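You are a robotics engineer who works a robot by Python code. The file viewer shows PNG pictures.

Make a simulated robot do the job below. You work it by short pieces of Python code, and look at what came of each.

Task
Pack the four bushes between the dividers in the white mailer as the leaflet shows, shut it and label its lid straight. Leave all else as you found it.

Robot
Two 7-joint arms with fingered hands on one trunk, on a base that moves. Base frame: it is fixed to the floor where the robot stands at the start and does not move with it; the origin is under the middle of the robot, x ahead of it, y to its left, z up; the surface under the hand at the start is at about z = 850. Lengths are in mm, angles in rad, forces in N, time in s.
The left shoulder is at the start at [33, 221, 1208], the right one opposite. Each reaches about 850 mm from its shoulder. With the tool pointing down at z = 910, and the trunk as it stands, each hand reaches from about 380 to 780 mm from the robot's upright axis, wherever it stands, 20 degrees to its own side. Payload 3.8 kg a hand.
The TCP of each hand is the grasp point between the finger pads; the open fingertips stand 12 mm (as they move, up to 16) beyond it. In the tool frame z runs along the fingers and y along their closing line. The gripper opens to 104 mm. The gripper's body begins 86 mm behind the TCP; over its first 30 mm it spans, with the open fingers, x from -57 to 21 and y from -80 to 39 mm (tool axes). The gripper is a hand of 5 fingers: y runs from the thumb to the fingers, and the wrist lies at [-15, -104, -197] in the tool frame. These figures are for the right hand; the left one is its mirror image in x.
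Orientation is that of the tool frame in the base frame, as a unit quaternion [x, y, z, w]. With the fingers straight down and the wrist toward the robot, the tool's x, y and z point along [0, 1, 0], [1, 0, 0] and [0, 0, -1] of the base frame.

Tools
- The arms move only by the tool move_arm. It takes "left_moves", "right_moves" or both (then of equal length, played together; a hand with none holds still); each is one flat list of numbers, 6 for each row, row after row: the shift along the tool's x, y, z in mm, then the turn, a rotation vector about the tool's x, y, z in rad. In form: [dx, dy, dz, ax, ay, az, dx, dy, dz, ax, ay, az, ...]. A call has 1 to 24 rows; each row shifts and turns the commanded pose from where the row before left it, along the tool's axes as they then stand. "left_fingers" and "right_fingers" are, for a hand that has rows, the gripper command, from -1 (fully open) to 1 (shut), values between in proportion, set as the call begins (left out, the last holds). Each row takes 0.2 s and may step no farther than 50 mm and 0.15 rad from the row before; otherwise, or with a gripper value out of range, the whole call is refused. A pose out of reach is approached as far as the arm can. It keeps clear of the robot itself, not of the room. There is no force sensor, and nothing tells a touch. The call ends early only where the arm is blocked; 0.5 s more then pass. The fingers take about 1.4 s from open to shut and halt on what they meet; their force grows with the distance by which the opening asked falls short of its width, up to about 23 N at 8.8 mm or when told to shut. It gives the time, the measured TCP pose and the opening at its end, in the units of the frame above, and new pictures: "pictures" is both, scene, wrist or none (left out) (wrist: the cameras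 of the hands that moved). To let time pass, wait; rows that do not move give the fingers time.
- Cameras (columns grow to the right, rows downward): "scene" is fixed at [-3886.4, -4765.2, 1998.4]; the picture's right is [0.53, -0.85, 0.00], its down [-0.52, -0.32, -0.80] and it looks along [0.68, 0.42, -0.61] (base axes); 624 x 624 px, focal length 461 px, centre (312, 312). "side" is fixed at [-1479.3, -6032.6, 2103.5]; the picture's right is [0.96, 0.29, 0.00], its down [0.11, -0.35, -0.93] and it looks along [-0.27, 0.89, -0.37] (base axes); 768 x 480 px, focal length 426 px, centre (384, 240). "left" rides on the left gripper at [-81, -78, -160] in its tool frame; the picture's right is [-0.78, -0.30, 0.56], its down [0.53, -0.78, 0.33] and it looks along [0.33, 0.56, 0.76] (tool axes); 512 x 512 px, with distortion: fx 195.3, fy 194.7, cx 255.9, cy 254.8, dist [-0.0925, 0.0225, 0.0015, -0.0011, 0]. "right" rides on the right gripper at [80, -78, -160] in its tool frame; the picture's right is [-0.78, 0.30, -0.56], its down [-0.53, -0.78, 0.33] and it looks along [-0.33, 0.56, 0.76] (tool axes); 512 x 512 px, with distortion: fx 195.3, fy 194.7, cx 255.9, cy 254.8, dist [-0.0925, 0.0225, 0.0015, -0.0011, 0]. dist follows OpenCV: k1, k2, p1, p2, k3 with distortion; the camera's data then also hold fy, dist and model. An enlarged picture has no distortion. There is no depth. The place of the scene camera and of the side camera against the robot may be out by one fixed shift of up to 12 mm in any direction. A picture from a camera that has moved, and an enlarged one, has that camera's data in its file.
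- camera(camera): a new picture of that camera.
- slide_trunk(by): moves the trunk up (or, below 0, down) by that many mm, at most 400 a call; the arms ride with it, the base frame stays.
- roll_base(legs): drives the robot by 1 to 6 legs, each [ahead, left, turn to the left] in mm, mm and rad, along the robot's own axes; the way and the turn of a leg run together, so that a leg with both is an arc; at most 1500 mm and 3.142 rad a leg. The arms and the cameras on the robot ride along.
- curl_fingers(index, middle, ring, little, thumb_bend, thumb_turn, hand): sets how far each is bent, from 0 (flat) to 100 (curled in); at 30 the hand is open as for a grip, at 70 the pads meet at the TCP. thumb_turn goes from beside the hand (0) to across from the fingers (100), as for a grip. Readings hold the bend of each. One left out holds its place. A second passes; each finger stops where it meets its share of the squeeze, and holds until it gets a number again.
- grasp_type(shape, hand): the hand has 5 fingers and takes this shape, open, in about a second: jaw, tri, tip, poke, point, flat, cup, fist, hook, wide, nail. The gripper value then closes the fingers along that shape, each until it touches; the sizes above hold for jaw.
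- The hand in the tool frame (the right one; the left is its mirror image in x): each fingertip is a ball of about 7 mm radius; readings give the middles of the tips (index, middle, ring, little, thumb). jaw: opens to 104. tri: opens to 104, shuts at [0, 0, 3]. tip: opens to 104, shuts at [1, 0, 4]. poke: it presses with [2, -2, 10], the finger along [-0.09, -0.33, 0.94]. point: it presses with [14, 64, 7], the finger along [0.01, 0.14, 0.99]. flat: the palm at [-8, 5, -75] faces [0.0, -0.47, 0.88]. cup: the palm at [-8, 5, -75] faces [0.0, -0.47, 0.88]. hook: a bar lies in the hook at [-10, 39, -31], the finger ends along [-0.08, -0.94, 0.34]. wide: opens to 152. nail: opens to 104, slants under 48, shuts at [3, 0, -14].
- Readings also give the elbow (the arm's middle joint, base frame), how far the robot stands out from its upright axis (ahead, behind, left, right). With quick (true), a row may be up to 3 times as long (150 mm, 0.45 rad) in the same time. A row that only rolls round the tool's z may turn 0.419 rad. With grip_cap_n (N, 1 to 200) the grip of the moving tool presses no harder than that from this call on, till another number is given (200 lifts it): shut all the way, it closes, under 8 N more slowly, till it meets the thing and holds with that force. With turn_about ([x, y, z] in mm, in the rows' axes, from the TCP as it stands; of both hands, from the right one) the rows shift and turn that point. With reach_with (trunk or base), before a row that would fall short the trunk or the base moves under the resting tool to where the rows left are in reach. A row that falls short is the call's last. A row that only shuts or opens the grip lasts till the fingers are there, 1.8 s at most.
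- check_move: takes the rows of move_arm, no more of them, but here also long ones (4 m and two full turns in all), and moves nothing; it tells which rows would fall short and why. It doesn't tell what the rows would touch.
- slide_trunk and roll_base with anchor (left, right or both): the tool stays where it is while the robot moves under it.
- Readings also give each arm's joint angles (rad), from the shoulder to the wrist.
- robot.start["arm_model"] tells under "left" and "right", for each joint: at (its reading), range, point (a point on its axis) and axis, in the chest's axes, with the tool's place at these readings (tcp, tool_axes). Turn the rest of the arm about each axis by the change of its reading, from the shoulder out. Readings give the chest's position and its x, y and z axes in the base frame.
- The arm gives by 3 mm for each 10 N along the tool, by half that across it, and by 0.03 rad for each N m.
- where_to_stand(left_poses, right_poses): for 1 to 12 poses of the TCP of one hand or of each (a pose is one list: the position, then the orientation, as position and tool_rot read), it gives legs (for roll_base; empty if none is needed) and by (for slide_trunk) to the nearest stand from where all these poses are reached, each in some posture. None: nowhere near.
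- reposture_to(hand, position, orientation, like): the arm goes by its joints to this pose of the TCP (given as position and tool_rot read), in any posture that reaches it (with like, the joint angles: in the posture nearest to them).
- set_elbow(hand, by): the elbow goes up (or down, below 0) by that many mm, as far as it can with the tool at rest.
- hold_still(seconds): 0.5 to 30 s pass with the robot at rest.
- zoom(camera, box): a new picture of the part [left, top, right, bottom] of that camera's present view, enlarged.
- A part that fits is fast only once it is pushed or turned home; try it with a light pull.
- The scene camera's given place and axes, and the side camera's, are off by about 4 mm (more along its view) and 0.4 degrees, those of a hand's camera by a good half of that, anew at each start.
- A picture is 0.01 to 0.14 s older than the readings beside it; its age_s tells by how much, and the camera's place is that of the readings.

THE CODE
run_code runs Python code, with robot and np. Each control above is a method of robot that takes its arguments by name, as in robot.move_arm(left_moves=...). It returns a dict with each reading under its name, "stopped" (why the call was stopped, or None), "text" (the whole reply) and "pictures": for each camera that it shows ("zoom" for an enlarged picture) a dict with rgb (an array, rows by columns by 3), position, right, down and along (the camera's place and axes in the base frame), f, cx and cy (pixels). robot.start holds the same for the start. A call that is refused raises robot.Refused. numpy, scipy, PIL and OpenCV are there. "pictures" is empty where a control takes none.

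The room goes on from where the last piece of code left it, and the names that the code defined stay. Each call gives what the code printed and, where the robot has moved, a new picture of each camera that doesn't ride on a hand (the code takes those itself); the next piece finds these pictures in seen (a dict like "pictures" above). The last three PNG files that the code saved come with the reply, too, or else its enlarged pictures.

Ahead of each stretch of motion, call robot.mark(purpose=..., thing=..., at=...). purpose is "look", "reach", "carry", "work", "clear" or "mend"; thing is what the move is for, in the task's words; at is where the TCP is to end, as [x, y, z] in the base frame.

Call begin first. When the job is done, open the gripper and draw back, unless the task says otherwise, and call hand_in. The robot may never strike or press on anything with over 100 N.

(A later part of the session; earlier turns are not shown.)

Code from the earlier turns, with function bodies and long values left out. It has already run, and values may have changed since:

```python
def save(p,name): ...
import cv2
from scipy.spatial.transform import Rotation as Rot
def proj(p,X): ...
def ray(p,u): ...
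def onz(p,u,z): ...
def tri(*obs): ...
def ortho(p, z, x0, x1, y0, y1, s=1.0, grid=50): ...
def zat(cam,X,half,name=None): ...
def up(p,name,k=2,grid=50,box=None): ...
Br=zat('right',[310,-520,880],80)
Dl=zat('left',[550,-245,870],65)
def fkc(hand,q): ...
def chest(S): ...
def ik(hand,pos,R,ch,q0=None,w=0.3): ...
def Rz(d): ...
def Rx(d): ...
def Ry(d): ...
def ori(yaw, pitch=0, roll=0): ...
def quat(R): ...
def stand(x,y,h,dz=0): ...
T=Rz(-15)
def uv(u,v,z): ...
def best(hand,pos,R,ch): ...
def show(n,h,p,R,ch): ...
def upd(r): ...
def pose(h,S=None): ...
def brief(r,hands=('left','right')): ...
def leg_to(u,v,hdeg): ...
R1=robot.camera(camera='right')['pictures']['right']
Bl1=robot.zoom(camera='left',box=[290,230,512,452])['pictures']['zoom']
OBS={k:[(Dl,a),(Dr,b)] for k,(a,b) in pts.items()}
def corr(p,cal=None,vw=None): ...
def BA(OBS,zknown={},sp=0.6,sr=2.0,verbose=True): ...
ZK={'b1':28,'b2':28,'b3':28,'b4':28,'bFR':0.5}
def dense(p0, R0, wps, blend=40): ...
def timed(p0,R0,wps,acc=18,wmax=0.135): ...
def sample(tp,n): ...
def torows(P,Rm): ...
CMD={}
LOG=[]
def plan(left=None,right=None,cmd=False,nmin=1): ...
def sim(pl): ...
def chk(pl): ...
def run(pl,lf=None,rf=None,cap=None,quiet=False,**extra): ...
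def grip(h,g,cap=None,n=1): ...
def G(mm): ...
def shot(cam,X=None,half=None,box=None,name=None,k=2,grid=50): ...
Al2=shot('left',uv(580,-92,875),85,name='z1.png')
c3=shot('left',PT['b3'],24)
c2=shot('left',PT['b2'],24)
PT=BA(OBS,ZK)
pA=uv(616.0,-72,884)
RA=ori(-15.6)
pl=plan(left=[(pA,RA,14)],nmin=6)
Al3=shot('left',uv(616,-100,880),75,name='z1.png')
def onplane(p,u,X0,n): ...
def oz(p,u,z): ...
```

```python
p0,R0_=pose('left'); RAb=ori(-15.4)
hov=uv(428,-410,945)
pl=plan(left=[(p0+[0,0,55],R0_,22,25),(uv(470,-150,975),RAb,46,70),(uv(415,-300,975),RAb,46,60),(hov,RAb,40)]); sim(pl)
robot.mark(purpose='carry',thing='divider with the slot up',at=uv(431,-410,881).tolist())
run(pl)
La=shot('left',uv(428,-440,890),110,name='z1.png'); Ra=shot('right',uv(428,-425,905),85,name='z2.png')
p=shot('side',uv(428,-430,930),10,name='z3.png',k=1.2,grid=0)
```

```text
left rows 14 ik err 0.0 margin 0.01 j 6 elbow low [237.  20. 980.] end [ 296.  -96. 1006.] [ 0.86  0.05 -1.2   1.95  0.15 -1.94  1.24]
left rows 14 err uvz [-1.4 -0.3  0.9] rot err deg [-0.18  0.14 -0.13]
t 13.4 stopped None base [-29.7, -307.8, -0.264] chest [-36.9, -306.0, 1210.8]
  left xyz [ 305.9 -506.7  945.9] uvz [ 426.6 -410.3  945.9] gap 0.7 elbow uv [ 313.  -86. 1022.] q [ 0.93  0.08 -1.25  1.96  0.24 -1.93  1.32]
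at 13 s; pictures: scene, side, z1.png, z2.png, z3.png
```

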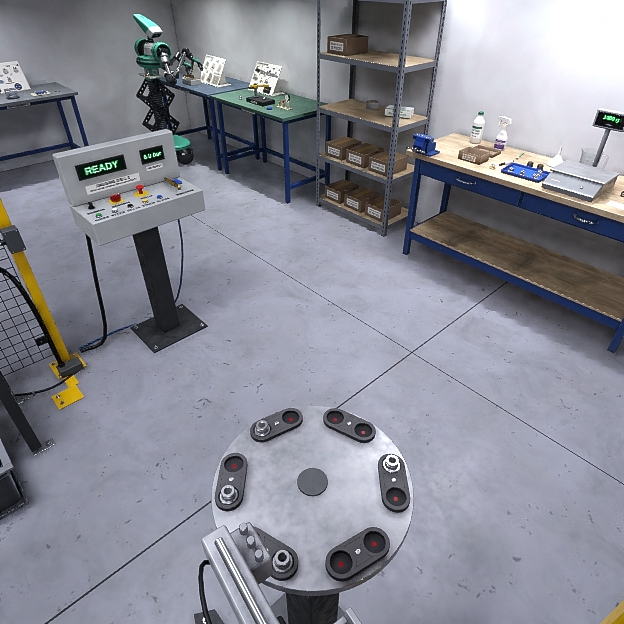

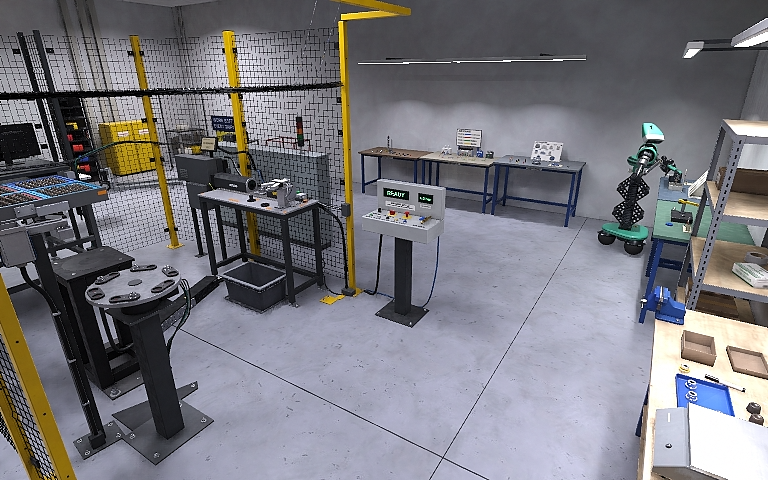

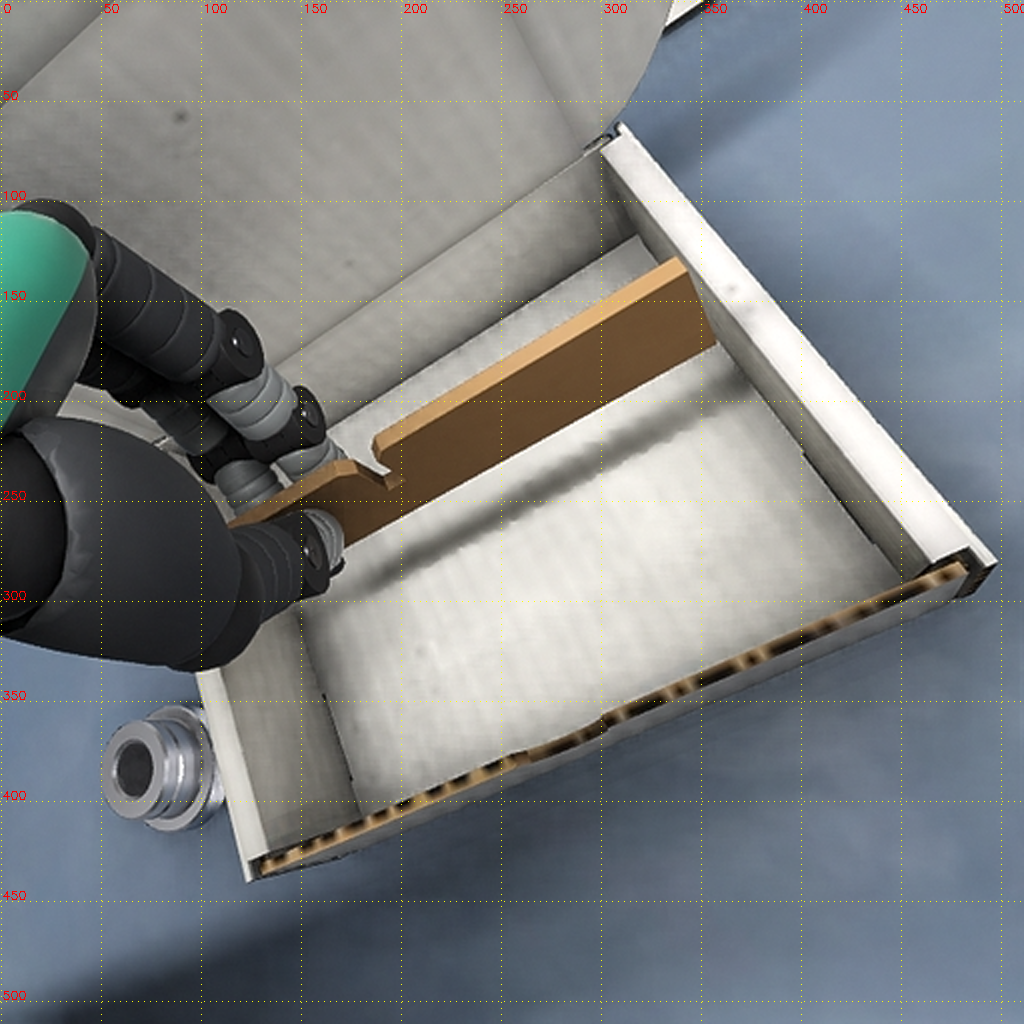

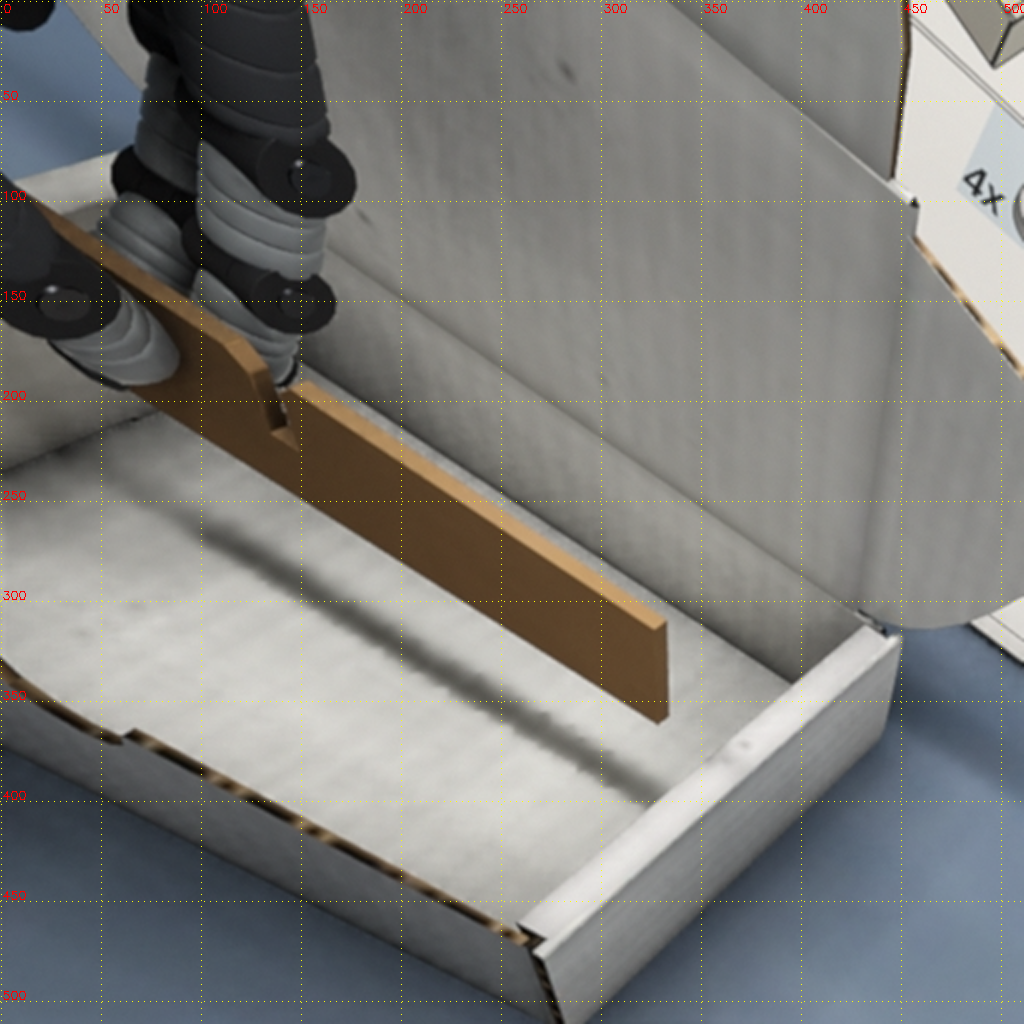

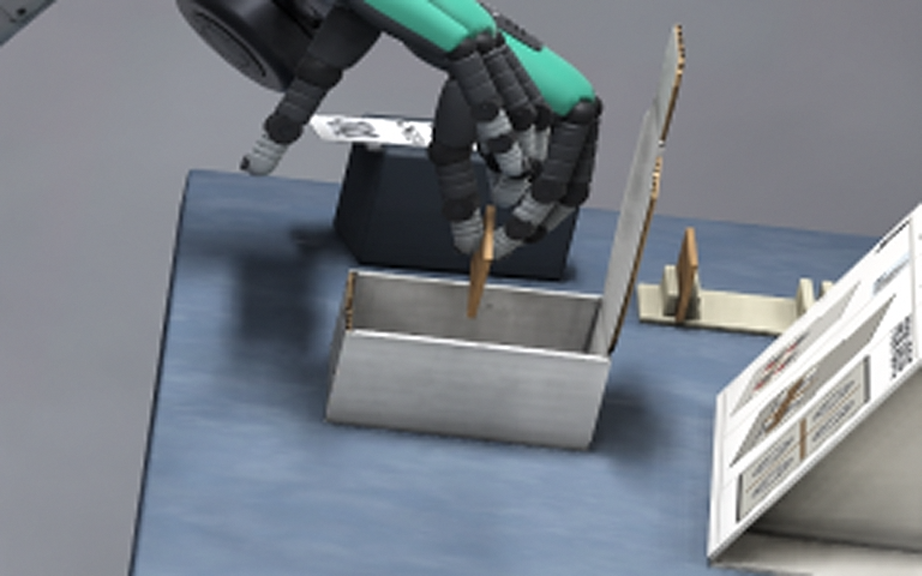

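```python
for k,u in {'oFL':(124,440),'oFR':(498,280),'oBR':(309,61),'iBR':(301,76),'b4':(66,384)}.items(): OBS[k].append((La,u))
for k,u in {'oFR':(269,478),'oBR':(450,319),'iFR':(259,462),'iBR':(433,312),'lid top R':(458,100),'notch R':(65,367)}.items(): OBS[k].append((Ra,u))
OBS['iFR'].append((La,(464,283)))
OBS['hA far-right']=[(La,(338,128)),(Ra,(333,310))]; OBS['hA near-right']=[(La,(344,135)),(Ra,(326,315))]; OBS['hA bot near-right']=[(La,(358,171)),(Ra,(329,362))]
OBS['hA chamfer R near']=[(La,(191,226)),(Ra,(149,196))]; OBS['hA chamfer L near']=[(La,(167,235)),(Ra,(113,171))]
OBS['floor BR']=[(La,(319,117)),(Bl1,(358,141)),(Br,(355,258))]
ZK.pop('bFR')
PT=BA(OBS,ZK)
```

```text
{'left': array([-0.4,  3.1, -1.7,  1.2,  1.1,  0.2]), 'right': array([ 0.3, -1. ,  1.9,  0.2,  0.1,  1. ])} z0 849.8 cost 27.5
{'L0': array([ 0.1,  0. , -0. , -0.1,  0.3,  0.1]), 'L1': array([-0.1,  0.2,  0.3, -0.8, -0.8, -0.5]), 'R0': array([-0. ,  0.1, -0.1, -0.3, -0.1,  0.3]), 'R1': array([ 0.4, -0.2,  0.2,  0.3,  0.7,  0.7]), 'l[211, -564, 1107]': array([ 0.2,  0.2, -0.4,  0.1,  1. ,  0.1]), 'l[479, -285, 1103]': array([-0.3, -0.2,  0. ,  1.3, -0.2,  0.3]), 'r[109, -669, 1195]': array([-0.3,  0. ,  0. ,  0. , -0.5, -0.7])}
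A top near-left uvz [613.5 -20.2 890.7] [0.4, 0.3, 0.5]
A top far-right uvz [ 615.8 -167.5  891.4] [0.2, 0.3, 0.3]
A top near-right uvz [ 612.1 -167.3  890.3] [0.5, 0.5, 0.1]
A bot near-left uvz [613.8 -20.5 855.6] [0.3, 0.8, 1.0]
A bot near-right uvz [ 612.5 -167.4  855.5] [0.2, 0.3, 0.3]
A slot bottom near L uvz [612.7 -91.3 873. ] [0.4, 0.4]
B top near-left uvz [543.9 -37.3 891.2] [0.1, 0.3, 0.4, 0.2]
B top near-right uvz [ 542.9 -149.3  891.1] [0.3, 0.3, 0.2, 0.5]
B top far-right uvz [ 546.4 -149.6  891.2] [0.1, 0.1, 0.1]
B bot near-left uvz [543.8 -37.3 855.5] [0.1, 0.1]
B bot near-right uvz [ 542.8 -149.5  855.6] [0.0, 0.0]
rack NL uvz [526.2 -44.4 855. ] [0.2, 0.4, 0.6, 0.4]
rack NR uvz [ 525.5 -142.3  854.3] [0.3, 1.1, 1.1, 0.4]
rail near top R uvz [ 537.  -137.8  869. ] [0.2, 0.2]
lab FL uvz [433.5  44.3 926.6] [0.1, 0.0, 0.0]
lab FR uvz [442.8 -30.6 926.5] [0.1, 0.1, 0.2]
b1 uvz [703.2  28.1 878.1] [0.2, 0.2]
b2 uvz [897.3  10.8 877.4] [0.0, 0.1, 0.1]
b3 uvz [ 673.9 -177.3  878.4] [0.4, 0.8, 0.4]
b4 uvz [ 409.  -289.3  877.6] [0.4, 0.6, 0.5]
oFL uvz [ 363.3 -342.4  905.5] [0.6, 0.8, 0.4]
oBL uvz [ 491.5 -342.6  906.4] [0.4, 0.6, 0.7]
oBR uvz [ 491.2 -521.3  906.4] [0.2, 1.0, 0.5, 0.4, 0.5]
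oFR uvz [ 361.8 -520.4  906.7] [0.4, 0.3, 0.8, 0.6]
bFR uvz [ 361.5 -520.3  858.7] [0.4, 0.4]
iBL uvz [ 489.5 -352.9  909. ] [0.1, 0.1]
iFR uvz [ 365.1 -512.6  906.3] [1.1, 0.6, 0.6, 1.2]
iBR uvz [ 488.9 -513.2  904.6] [0.3, 0.4, 0.3, 1.1, 0.9]
notch R uvz [ 364.  -442.   904.9] [0.3, 0.2, 0.3, 0.4]
lid top R uvz [ 491.4 -508.7 1030.4] [0.1, 0.3, 0.4]
wing R root uvz [ 490.3 -510.2 1024.7] [0.4, 0.4]
hA far-right uvz [ 423.5 -505.9  955.8] [0.0, 0.0]
hA near-right uvz [ 419.4 -506.   956. ] [0.1, 0.1]
hA bot near-right uvz [ 419.2 -505.4  920.2] [0.0, 0.0]
hA chamfer R near uvz [ 421.2 -438.7  955.9] [0.4, 0.4]
hA chamfer L near uvz [ 421.6 -428.1  958.1] [0.4, 0.4]
floor BR uvz [ 488.8 -513.4  855.5] [0.9, 1.1, 0.8]
at 13 s; pictures: none, as the robot has not moved
```

```python
p0,R0_=pose('left'); RAb=Rz(1.1)@R0_
tgt=uv(432.5,-409.6,886)
pl=plan(left=[(uv(432,-409.6,920),RAb,18,15),(tgt,RAb,12)])
run(pl)
p1=T.T@pose('left')[0]
pl=plan(left=[(uv(432.8,-409.6,880.6),RAb,4)]); run(pl)
La=shot('left',uv(428,-440,880),100,name='z1.png'); Ra=shot('right',uv(428,-425,890),75,name='z2.png')
```

```text
left rows 5 err uvz [ 0.9 -0.4  3.9] rot err deg [-0.28 -0.36  0.14]
t 14.7 stopped None base [-29.7, -307.8, -0.264] chest [-37.0, -306.1, 1211.1]
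  left xyz [ 312.5 -508.2  889.9] uvz [ 433.4 -410.   889.9] gap 0.7 elbow uv [ 298.  -78. 1009.] q [ 0.87  0.13 -1.33  1.88  0.17 -1.79  1.38]
left rows 3 err uvz [-2.1  2.2  0.4] rot err deg [ 0.    0.   -0.11]
t 15.6 stopped None base [-29.7, -307.8, -0.264] chest [-37.3, -306.0, 1211.1]
  left xyz [ 310.6 -505.   881. ] uvz [ 430.7 -407.4  881. ] gap 0.8 elbow uv [ 294.  -75. 1003.] q [ 0.86  0.13 -1.34  1.87  0.16 -1.78  1.38]
at 16 s; pictures: scene, side, z1.png, z2.png
```

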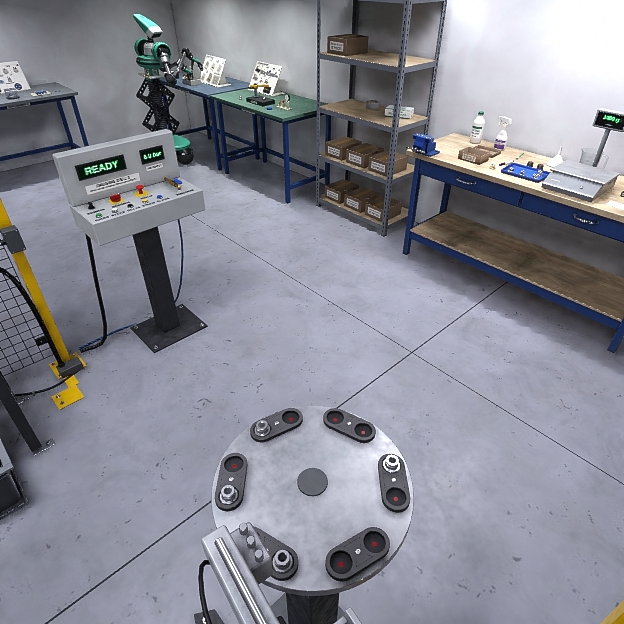

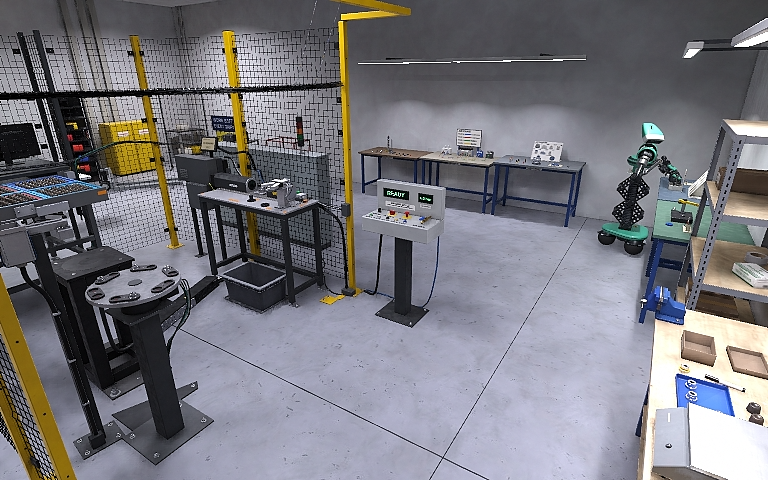

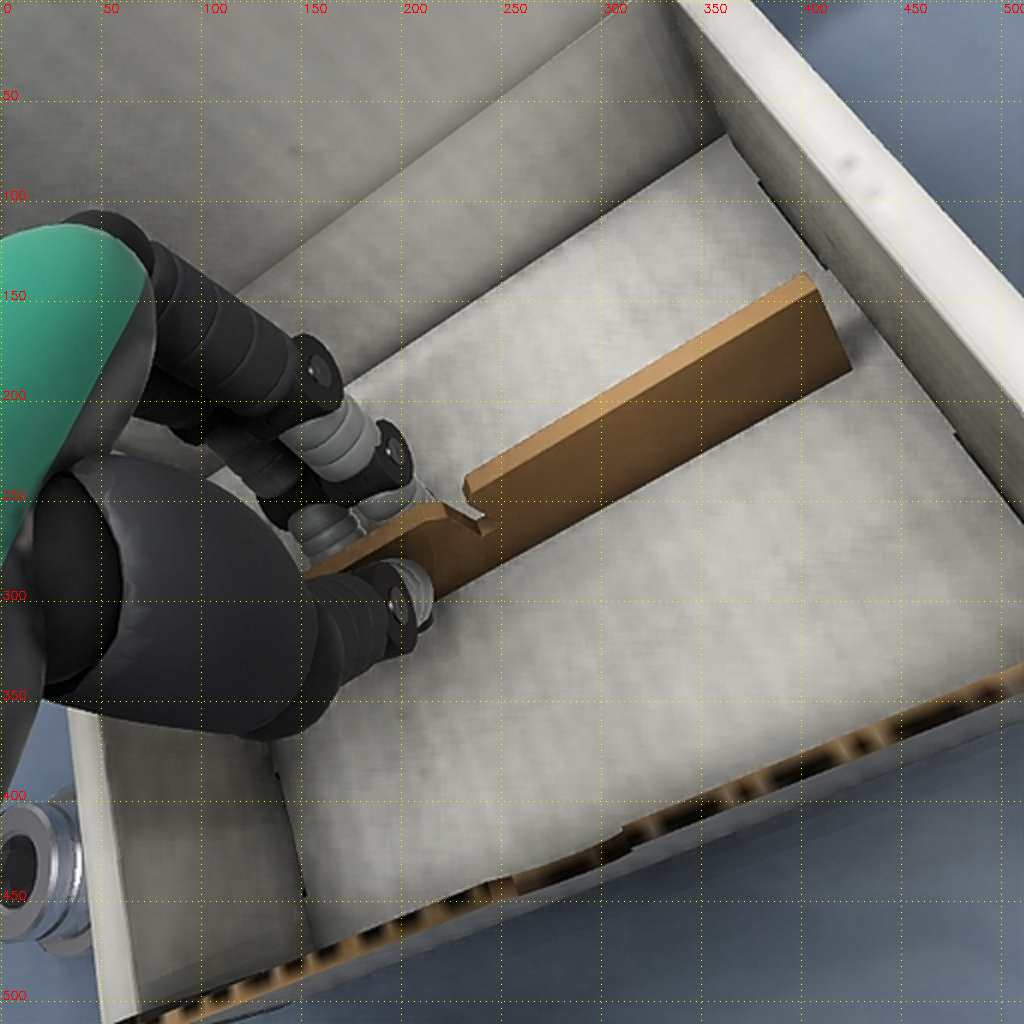

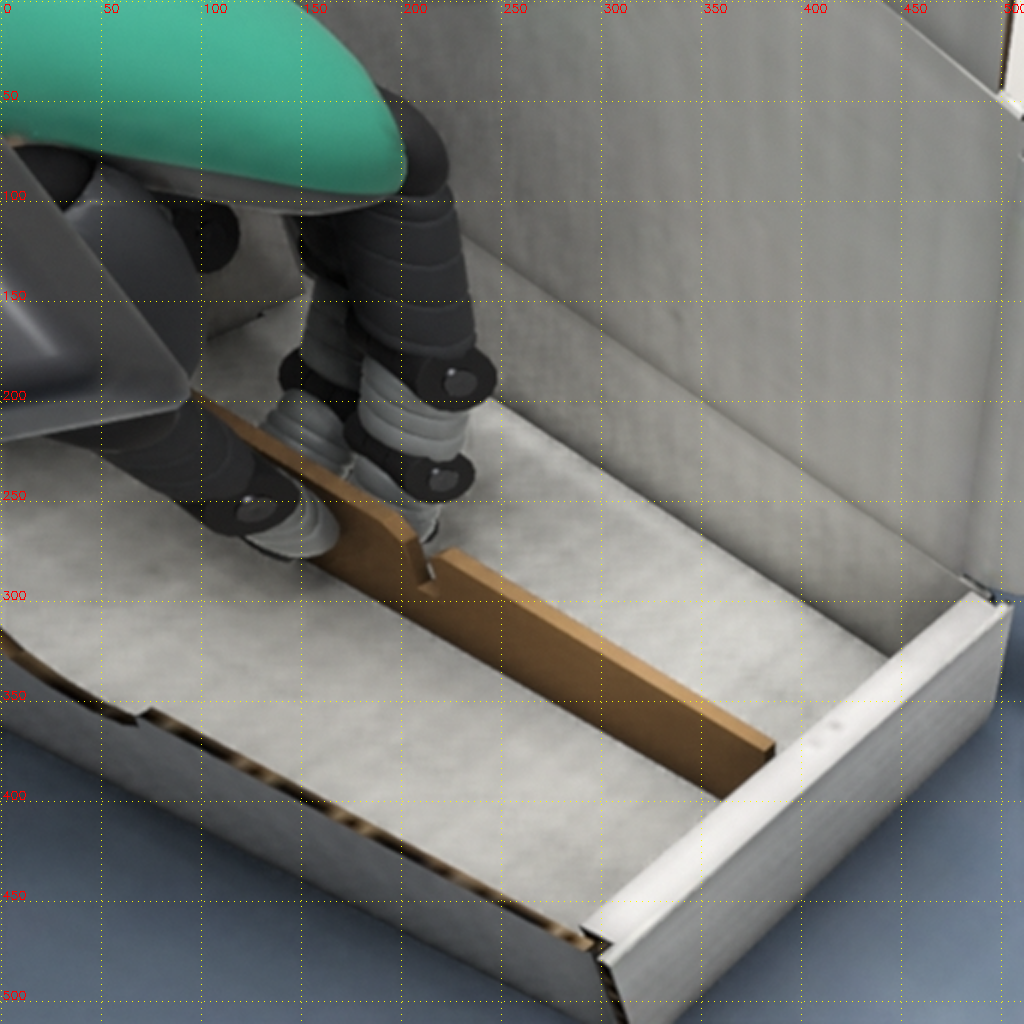

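```python
def tr(*obs):
    X,e=tri(*[(corr(p),u) for p,u in obs]); return (T.T@X).round(1),e
print('far-right',tr((La,(402,136)),(Ra,(388,373))),'near-right',tr((La,(410,144)),(Ra,(381,377))))
print('chamfer R near',tr((La,(237,247)),(Ra,(220,278))),'L near',tr((La,(210,257)),(Ra,(190,257))))
print('bot near right at 855.5',oz(La,(426,185),855.5),oz(La,(219,298),855.5),oz(Ra,(360,399),855.5),oz(Ra,(158,282),855.5))
print('floor BR',oz(La,(364,66),855.5),'floor right edge',oz(La,(511,259),855.5),oz(La,(414,134),855.5),'left edge',oz(La,(137,386),855.5),oz(La,(157,472),855.5),'back',oz(La,(176,193),855.5))
print('notch R',tr((La,(311,413)),(Ra,(75,355))),'oFR',oz(Ra,(302,482),906.5),'oBR',oz(Ra,(506,303),906.4))
print('rim L outer',oz(La,(34,356),906),oz(La,(53,505),906),'inner',oz(La,(50,357),906),oz(La,(69,503),906))
```

```text
far-right (array([ 428.9, -505. ,  890.1]), [0.7, 0.7]) near-right (array([ 424. , -505.2,  892.4]), [0.8, 0.8])
chamfer R near (array([ 422.2, -440.3,  896.8]), [1.4, 1.4]) L near (array([ 421.3, -431.5,  901.8]), [1.0, 1.0])
bot near right at 855.5 [ 423.2 -504.8  855.5] [ 423.8 -409.3  855.5] [ 426.  -492.5  855.5] [ 425.8 -403.8  855.5]
floor BR [ 485.  -513.7  855.5] floor right edge [ 387.  -511.9  855.5] [ 444.  -512.4  855.5] left edge [ 405.8 -355.1  855.5] [ 370.1 -354.9  855.5] back [ 484.8 -407.2  855.5]
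notch R (array([ 362.8, -446.4,  911.6]), [0.4, 0.4]) oFR [ 361.1 -520.1  906.5] oBR [ 491.6 -522.   906.4]
rim L outer [ 420.3 -346.2  906. ] [ 368.  -346.6  906. ] inner [ 416.3 -354.8  906. ] [ 366.6 -354.1  906. ]
at 16 s; pictures: none, as the robot has not moved
```

```python
p0,R0_=pose('left')
pl=plan(left=[(p0+uv(0,-0.8,-3),R0_,3)]); run(pl)
Ra2=shot('right',uv(428,-425,890),75); La2=shot('left',uv(428,-440,880),100)
def shift(a,b,box):
    A=cv2.cvtColor(a['rgb'].astype(np.uint8),cv2.COLOR_RGB2GRAY).astype(np.float32); B=cv2.cvtColor(b['rgb'].astype(np.uint8),cv2.COLOR_RGB2GRAY).astype(np.float32)
    t=A[box[1]:box[3],box[0]:box[2]]; m=25; x0=max(box[0]-m,0); y0=max(box[1]-m,0)
    r=cv2.matchTemplate(B[y0:box[3]+m,x0:box[2]+m],t,cv2.TM_CCOEFF_NORMED); _,mx,_,l=cv2.minMaxLoc(r); return (l[0]+x0-box[0],l[1]+y0-box[1]),round(mx,2)
print('slot',shift(Ra,Ra2,[185,255,250,300]),'finger',shift(Ra,Ra2,[195,165,255,260]),'box',shift(Ra,Ra2,[270,440,330,500]))
print('left cam: div end',shift(La,La2,[380,125,430,195]),'floor corner',shift(La,La2,[340,45,390,105]))
up(Ra2,'z1.png',2)
```

```text
left rows 2 err uvz [ 0.2 -2.4  1.7] rot err deg [-0.21 -0.27  0.25]
t 16.5 stopped None base [-29.7, -307.8, -0.264] chest [-38.6, -305.7, 1211.5]
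  left xyz [ 310.  -508.2  879.7] uvz [ 431.  -410.6  879.7] gap 0.6 elbow uv [ 293.  -76. 1006.] q [ 0.86  0.13 -1.34  1.87  0.16 -1.78  1.38]
slot ((3, -2), 0.99) finger ((3, -1), 0.99) box ((2, -3), 1.0)
left cam: div end ((-4, -2), 0.98) floor corner ((-3, -2), 0.99)
at 16 s; pictures: scene, side, z1.png
```

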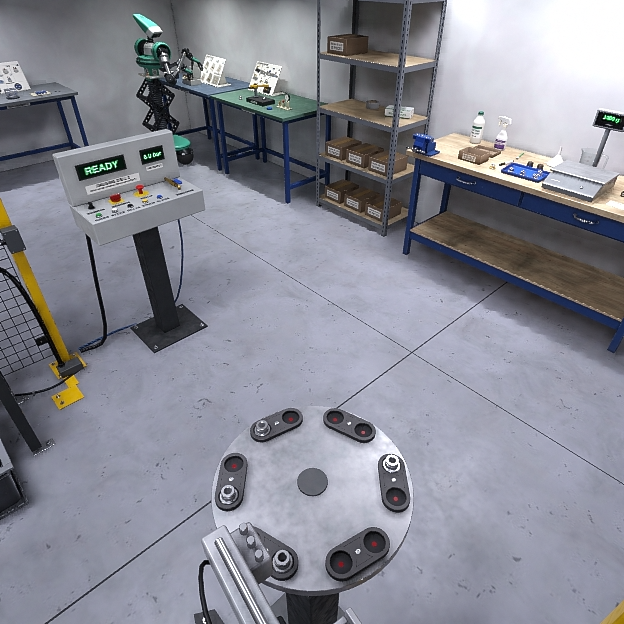

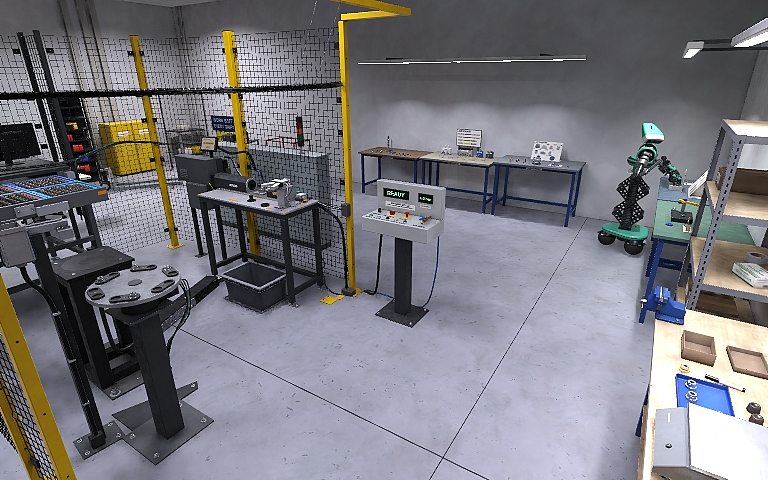

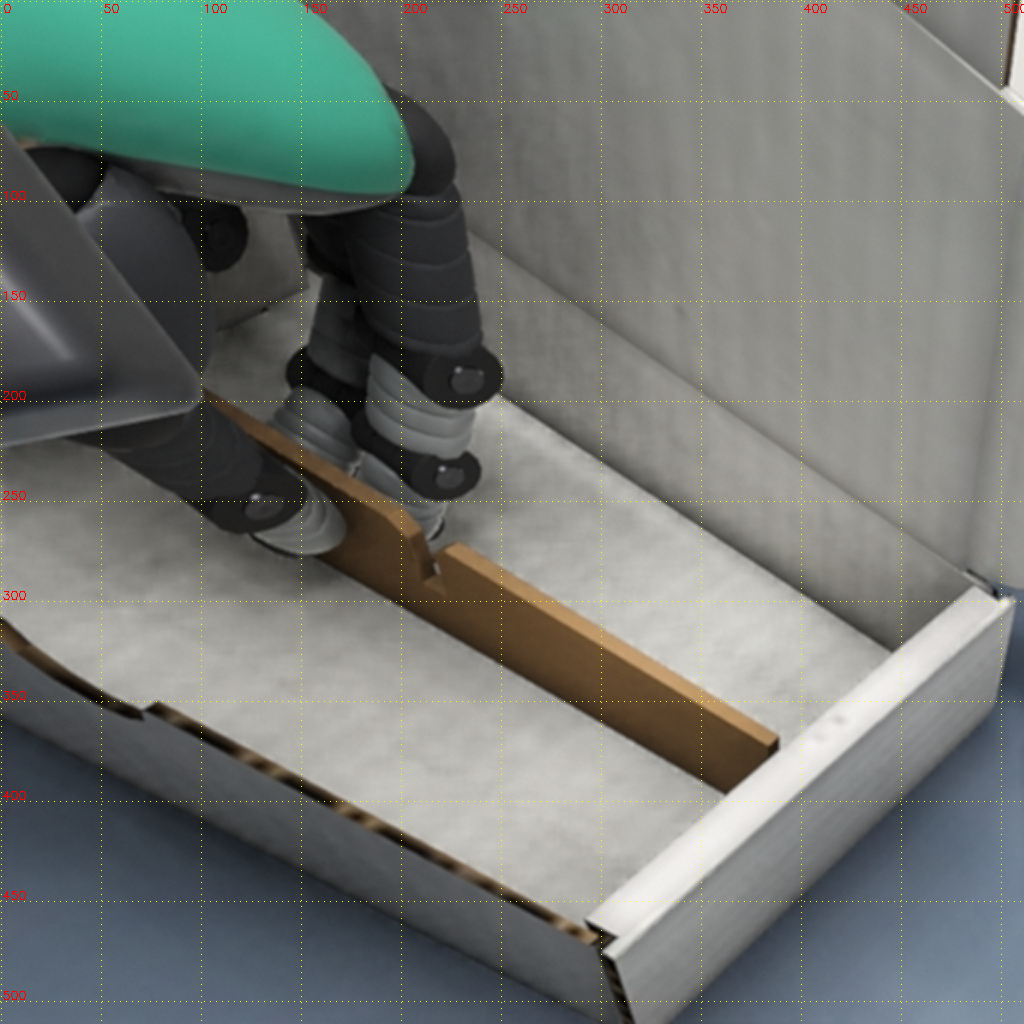

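```python
p,R=pose('left')
CMD['left']=(uv(431.9,-409.7,875.5),Rot.from_rotvec(-T@np.radians([-0.45,-0.4,0.22])).as_matrix()@R)
CMD['right']=(np.mean([R1['position'],Ra['position'],Ra2['position']],0)*0+pose('right')[0],pose('right')[1])
_plan=plan
def plan(left=None,right=None,cmd=True,nmin=1): return _plan(left,right,cmd,nmin)
def hold(h,n=1):
    return {h:(np.array([CMD[h][0]]*(n+1)),np.array([CMD[h][1]]*(n+1)))}
def cat(a,b):
    return {h:(np.vstack([a[h][0],b[h][0][1:]]),np.concatenate([a[h][1],b[h][1][1:]])) for h in a}
p0,R0_=CMD['left']
robot.mark(purpose='clear',thing='divider with the slot up',at=(p0+[0,0,60]).tolist())
run(plan(left=[(p0+[0,0,4],R0_,4)]),quiet=True)
grip('left',G(17))
p0,R0_=CMD['left']
pB=uv(547,-119.3,883); RB=ori(-15.5)
pl=plan(left=[(p0+[0,0,50],R0_,16,18),(uv(420,-310,965),R0_,46,50),(uv(470,-200,965),RB,46,60),(pB+[0,0,45],RB,40)]); sim(pl)
robot.mark(purpose='reach',thing='divider with the slot down',at=pB.tolist())
run(pl)
Ra=shot('right',uv(428,-425,890),75,name='z1.png'); Lb=shot('left',uv(547,-100,880),85,name='z2.png')
```

```text
left rows 2 err uvz [-0.2 -0.5  2.7] rot err deg [-0.31 -0.22  0.29]
left gap 15.9 bend [63.0, 64.0, 95.0, 97.0, 64.0, 100.0] tips [[-8.8, 15.1, 4.3], [8.8, 14.9, 4.1], [24.5, -6.1, -56.0], [35.8, -8.4, -62.1], [0.1, -15.8, 2.5]] None uvz [ 430.7 -410.   878.7]
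left rows 13 ik err 0.0 margin 0.06 j 6 elbow low [ 297.  -78. 1008.] end [ 221.  134. 1070.] [ 0.76  0.92 -0.82  2.07  0.62 -1.37  0.89]
left rows 13 err uvz [-1.1  1.3  1.3] rot err deg [ 0.    0.   -0.03]
t 22.0 stopped None base [-29.7, -307.8, -0.264] chest [-36.9, -306.3, 1212.6]
  left xyz [ 496.7 -255.3  929.3] uvz [ 545.9 -118.   929.3] gap 16.0 elbow uv [ 220.  135. 1070.] q [ 0.75  0.92 -0.81  2.07  0.62 -1.37  0.89]
at 22 s; pictures: scene, side, z1.png, z2.png
```

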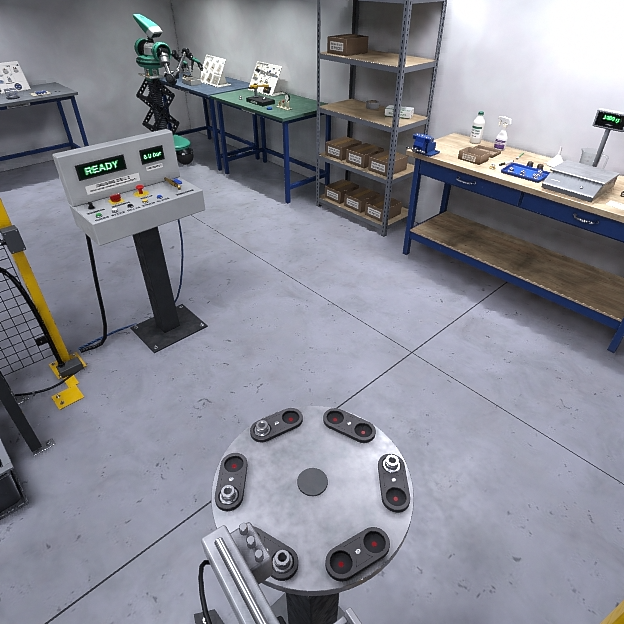

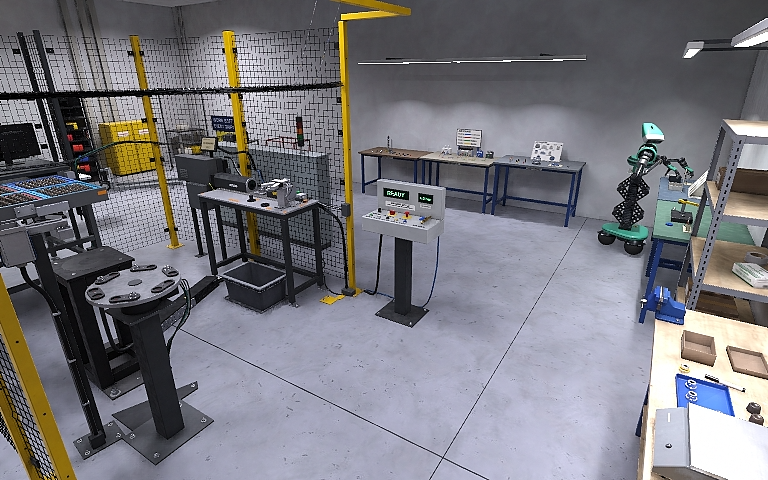

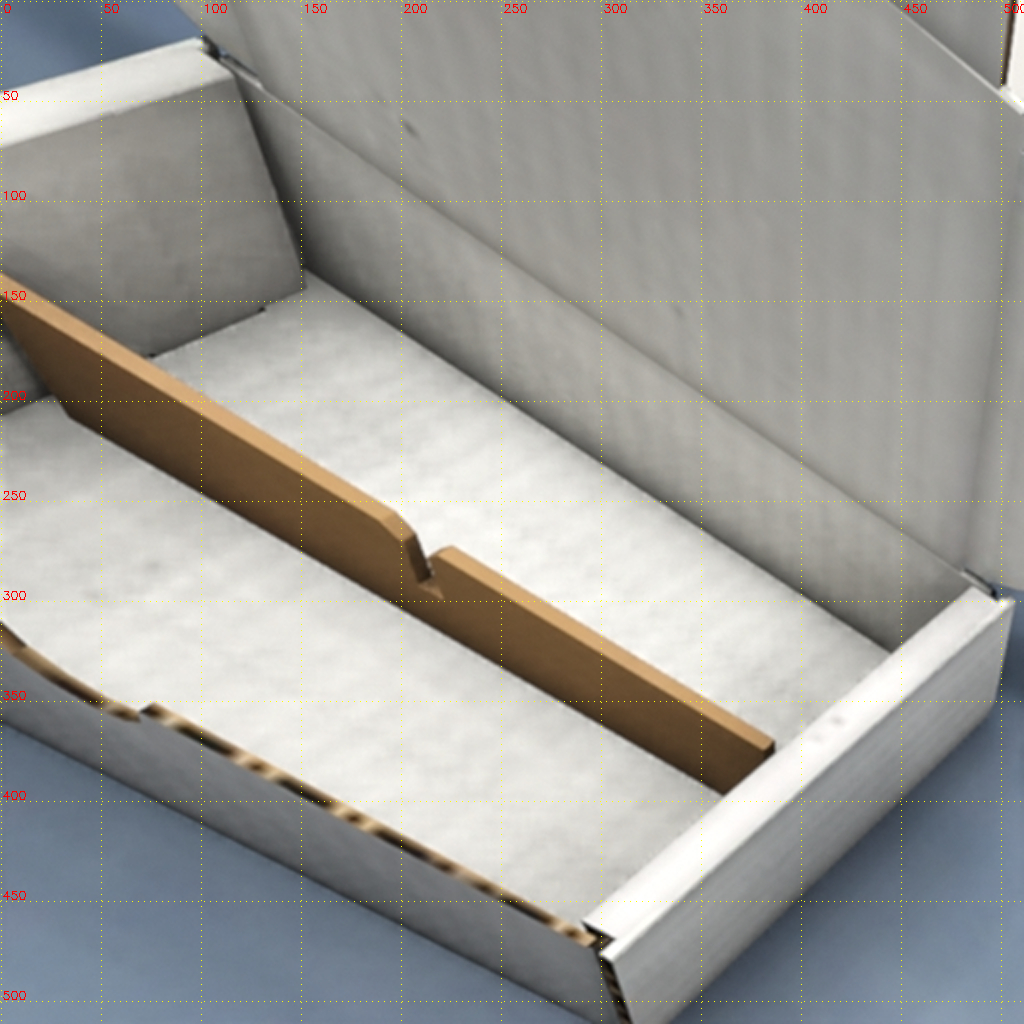

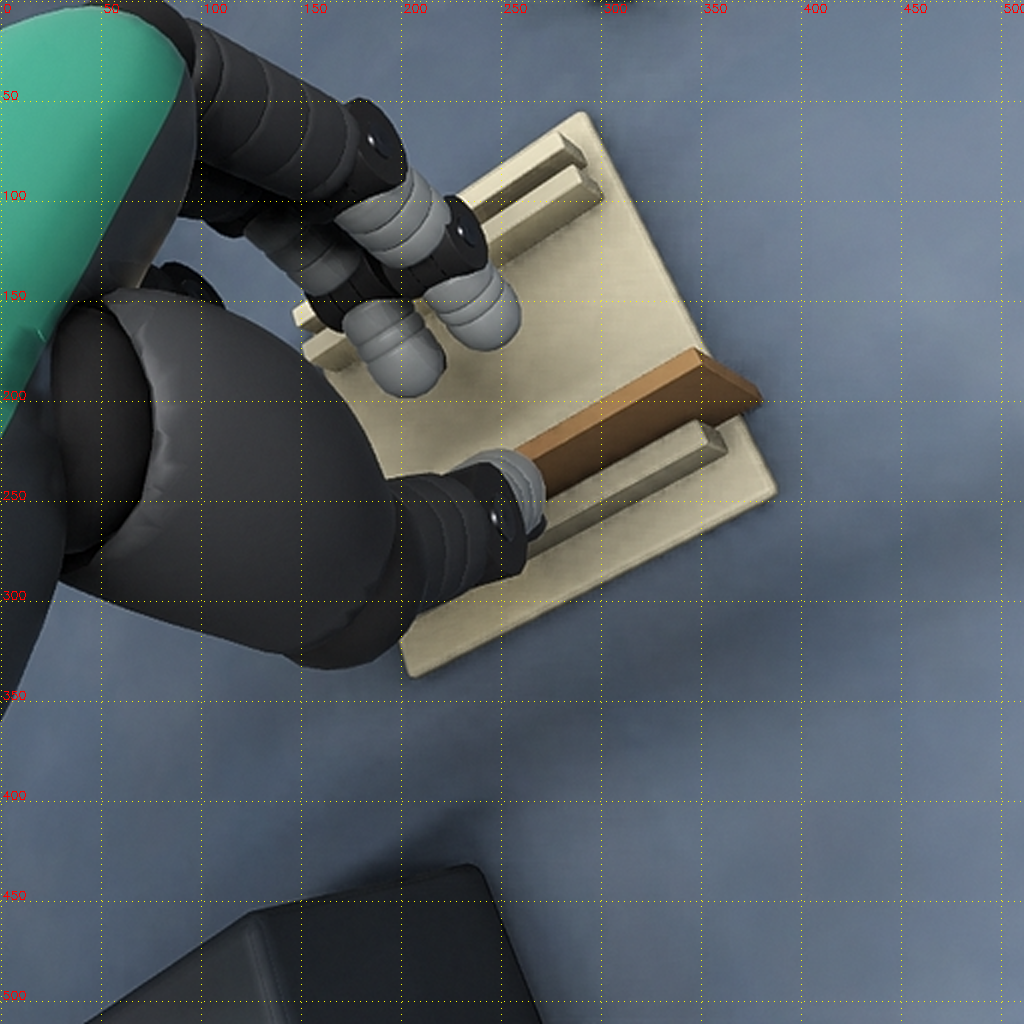

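```python
print(oz(Lb,(347,173),891),oz(Lb,(351,180),891),oz(Lb,(381,199),855.5),oz(Lb,(257,224),891),oz(Lb,(263,232),891))
RBb=ori(-105.4); hovB=uv(404,-434.5,942)
sim(_plan(left=[(uv(450,-220,975),ori(-55),46,60),(uv(405,-350,970),ori(-95),46,50),(hovB,RBb,35)],cmd=True))
run(plan(left=[(pB,RB,14)]),lf=G(22))
grip('left',1,cap=10)
pl=plan(left=[(pB+[0,0,55],RB,22,25),(uv(445,-220,975),ori(-55),46,60),(uv(405,-350,970),ori(-95),46,50),(hovB,RBb,35)])
robot.mark(purpose='carry',thing='divider with the slot down',at=uv(404,-434,882).tolist())
run(pl)
La=shot('left',uv(420,-432,900),90,name='z1.png'); Ra=shot('right',uv(425,-432,905),65,name='z2.png')
p=shot('side',uv(428,-430,930),10,name='z3.png',k=1.2,grid=0)
```

```text
[ 546.3 -151.1  891. ] [ 543.1 -151.3  891. ] [ 543.3 -150.7  855.5] [ 546.9 -108.7  891. ] [ 542.7 -109.9  891. ]
left rows 15 ik err 0.0 margin 0.22 j 4 elbow low [ 321.  -30. 1046.] end [ 321.  -30. 1046.] [ 1.01  0.28 -1.15  1.84  1.16 -1.28 -0.24]
left rows 4 err uvz [-0.3  2.5  0.5] rot err deg [ 0.09 -0.07  0.06]
t 23.2 stopped None base [-29.7, -307.8, -0.264] chest [-36.8, -306.2, 1212.6]
  left xyz [ 497.8 -254.3  883.5] uvz [ 546.7 -116.8  883.5] gap 20.2 elbow uv [ 213.  135. 1058.] q [ 0.68  0.9  -0.85  2.02  0.53 -1.27  0.91]
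left gap 0.0 bend [67.0, 70.0, 96.0, 97.0, 70.0, 100.0] tips [[-8.7, 6.2, 4.3], [8.9, 6.9, 3.8], [24.2, -6.9, -57.1], [36.5, -7.6, -62.5], [0.1, -7.2, 3.6]] None uvz [ 547.6 -118.1  885.4]
left rows 17 err uvz [-0.9  1.4  0.8] rot err deg [ 0.26 -0.2   0.11]
t 28.5 stopped None base [-29.7, -307.8, -0.264] chest [-36.6, -307.0, 1211.3]
  left xyz [ 277.3 -522.7  942.8] uvz [ 403.1 -433.1  942.8] gap 0.0 elbow uv [ 323.  -31. 1046.] q [ 1.01  0.28 -1.14  1.86  1.15 -1.29 -0.23]
at 28 s; pictures: scene, side, z1.png, z2.png, z3.png
```

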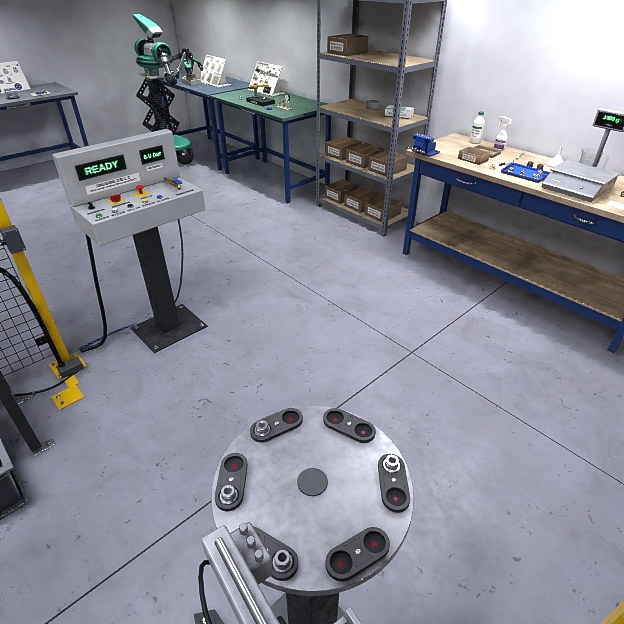

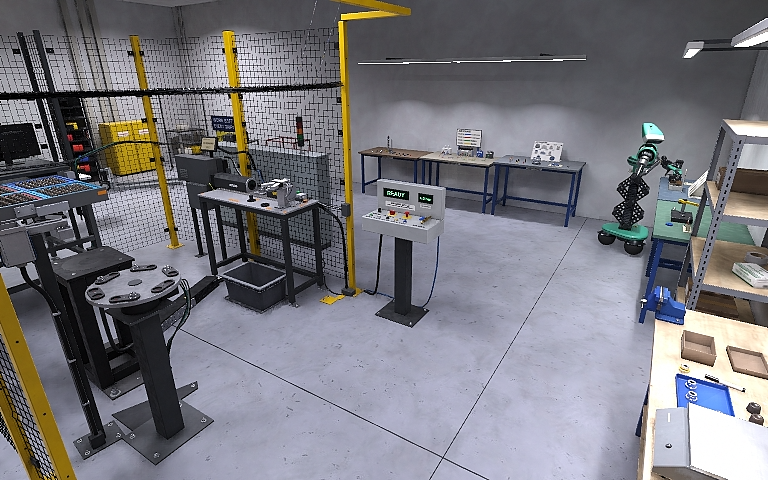

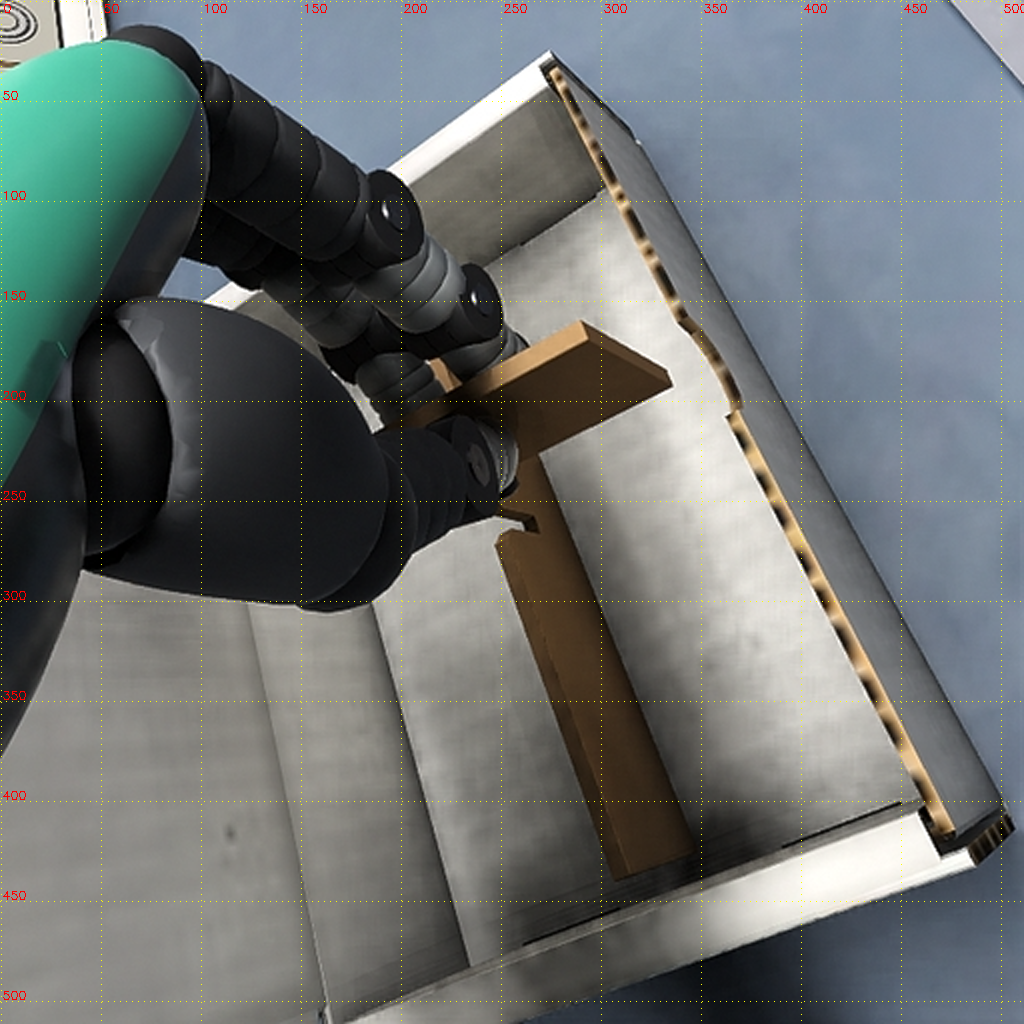

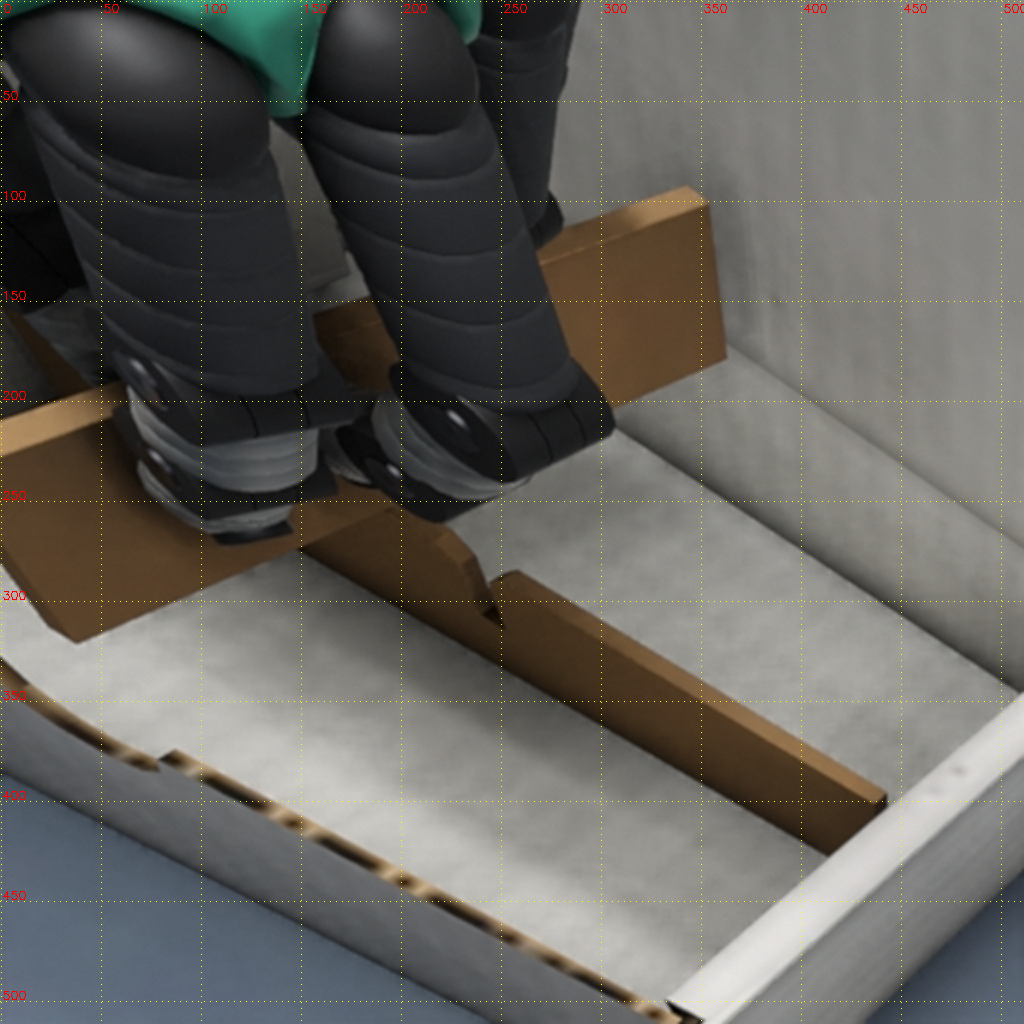

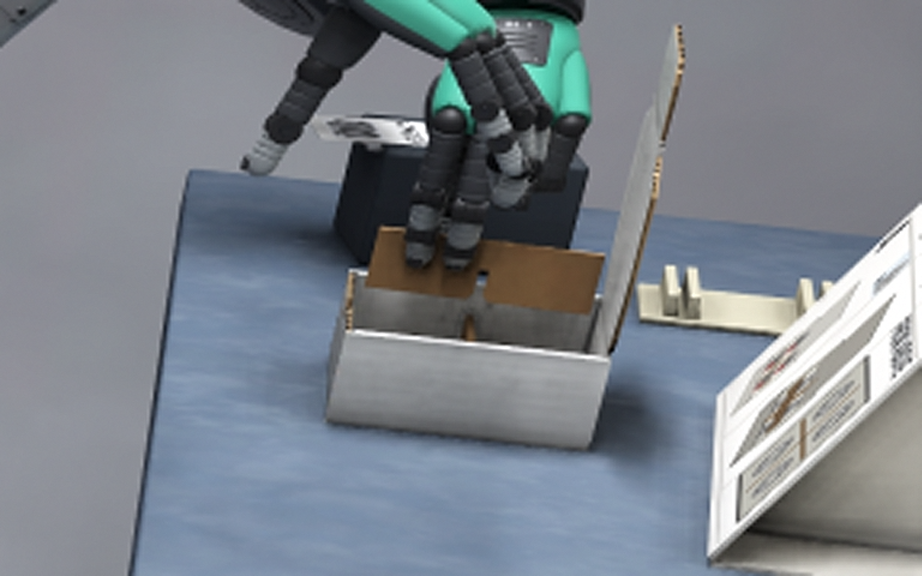

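```python
La2=shot('left',uv(405,-432,905),36,name='z1.png',grid=25); Ra2=shot('right',uv(415,-432,915),75,name='z2.png',grid=25)
Sd=shot('side',uv(428,-432,925),6,name='z3.png',k=1.6,grid=50)
```

```text
at 28 s; pictures: z1.png, z2.png, z3.png
```

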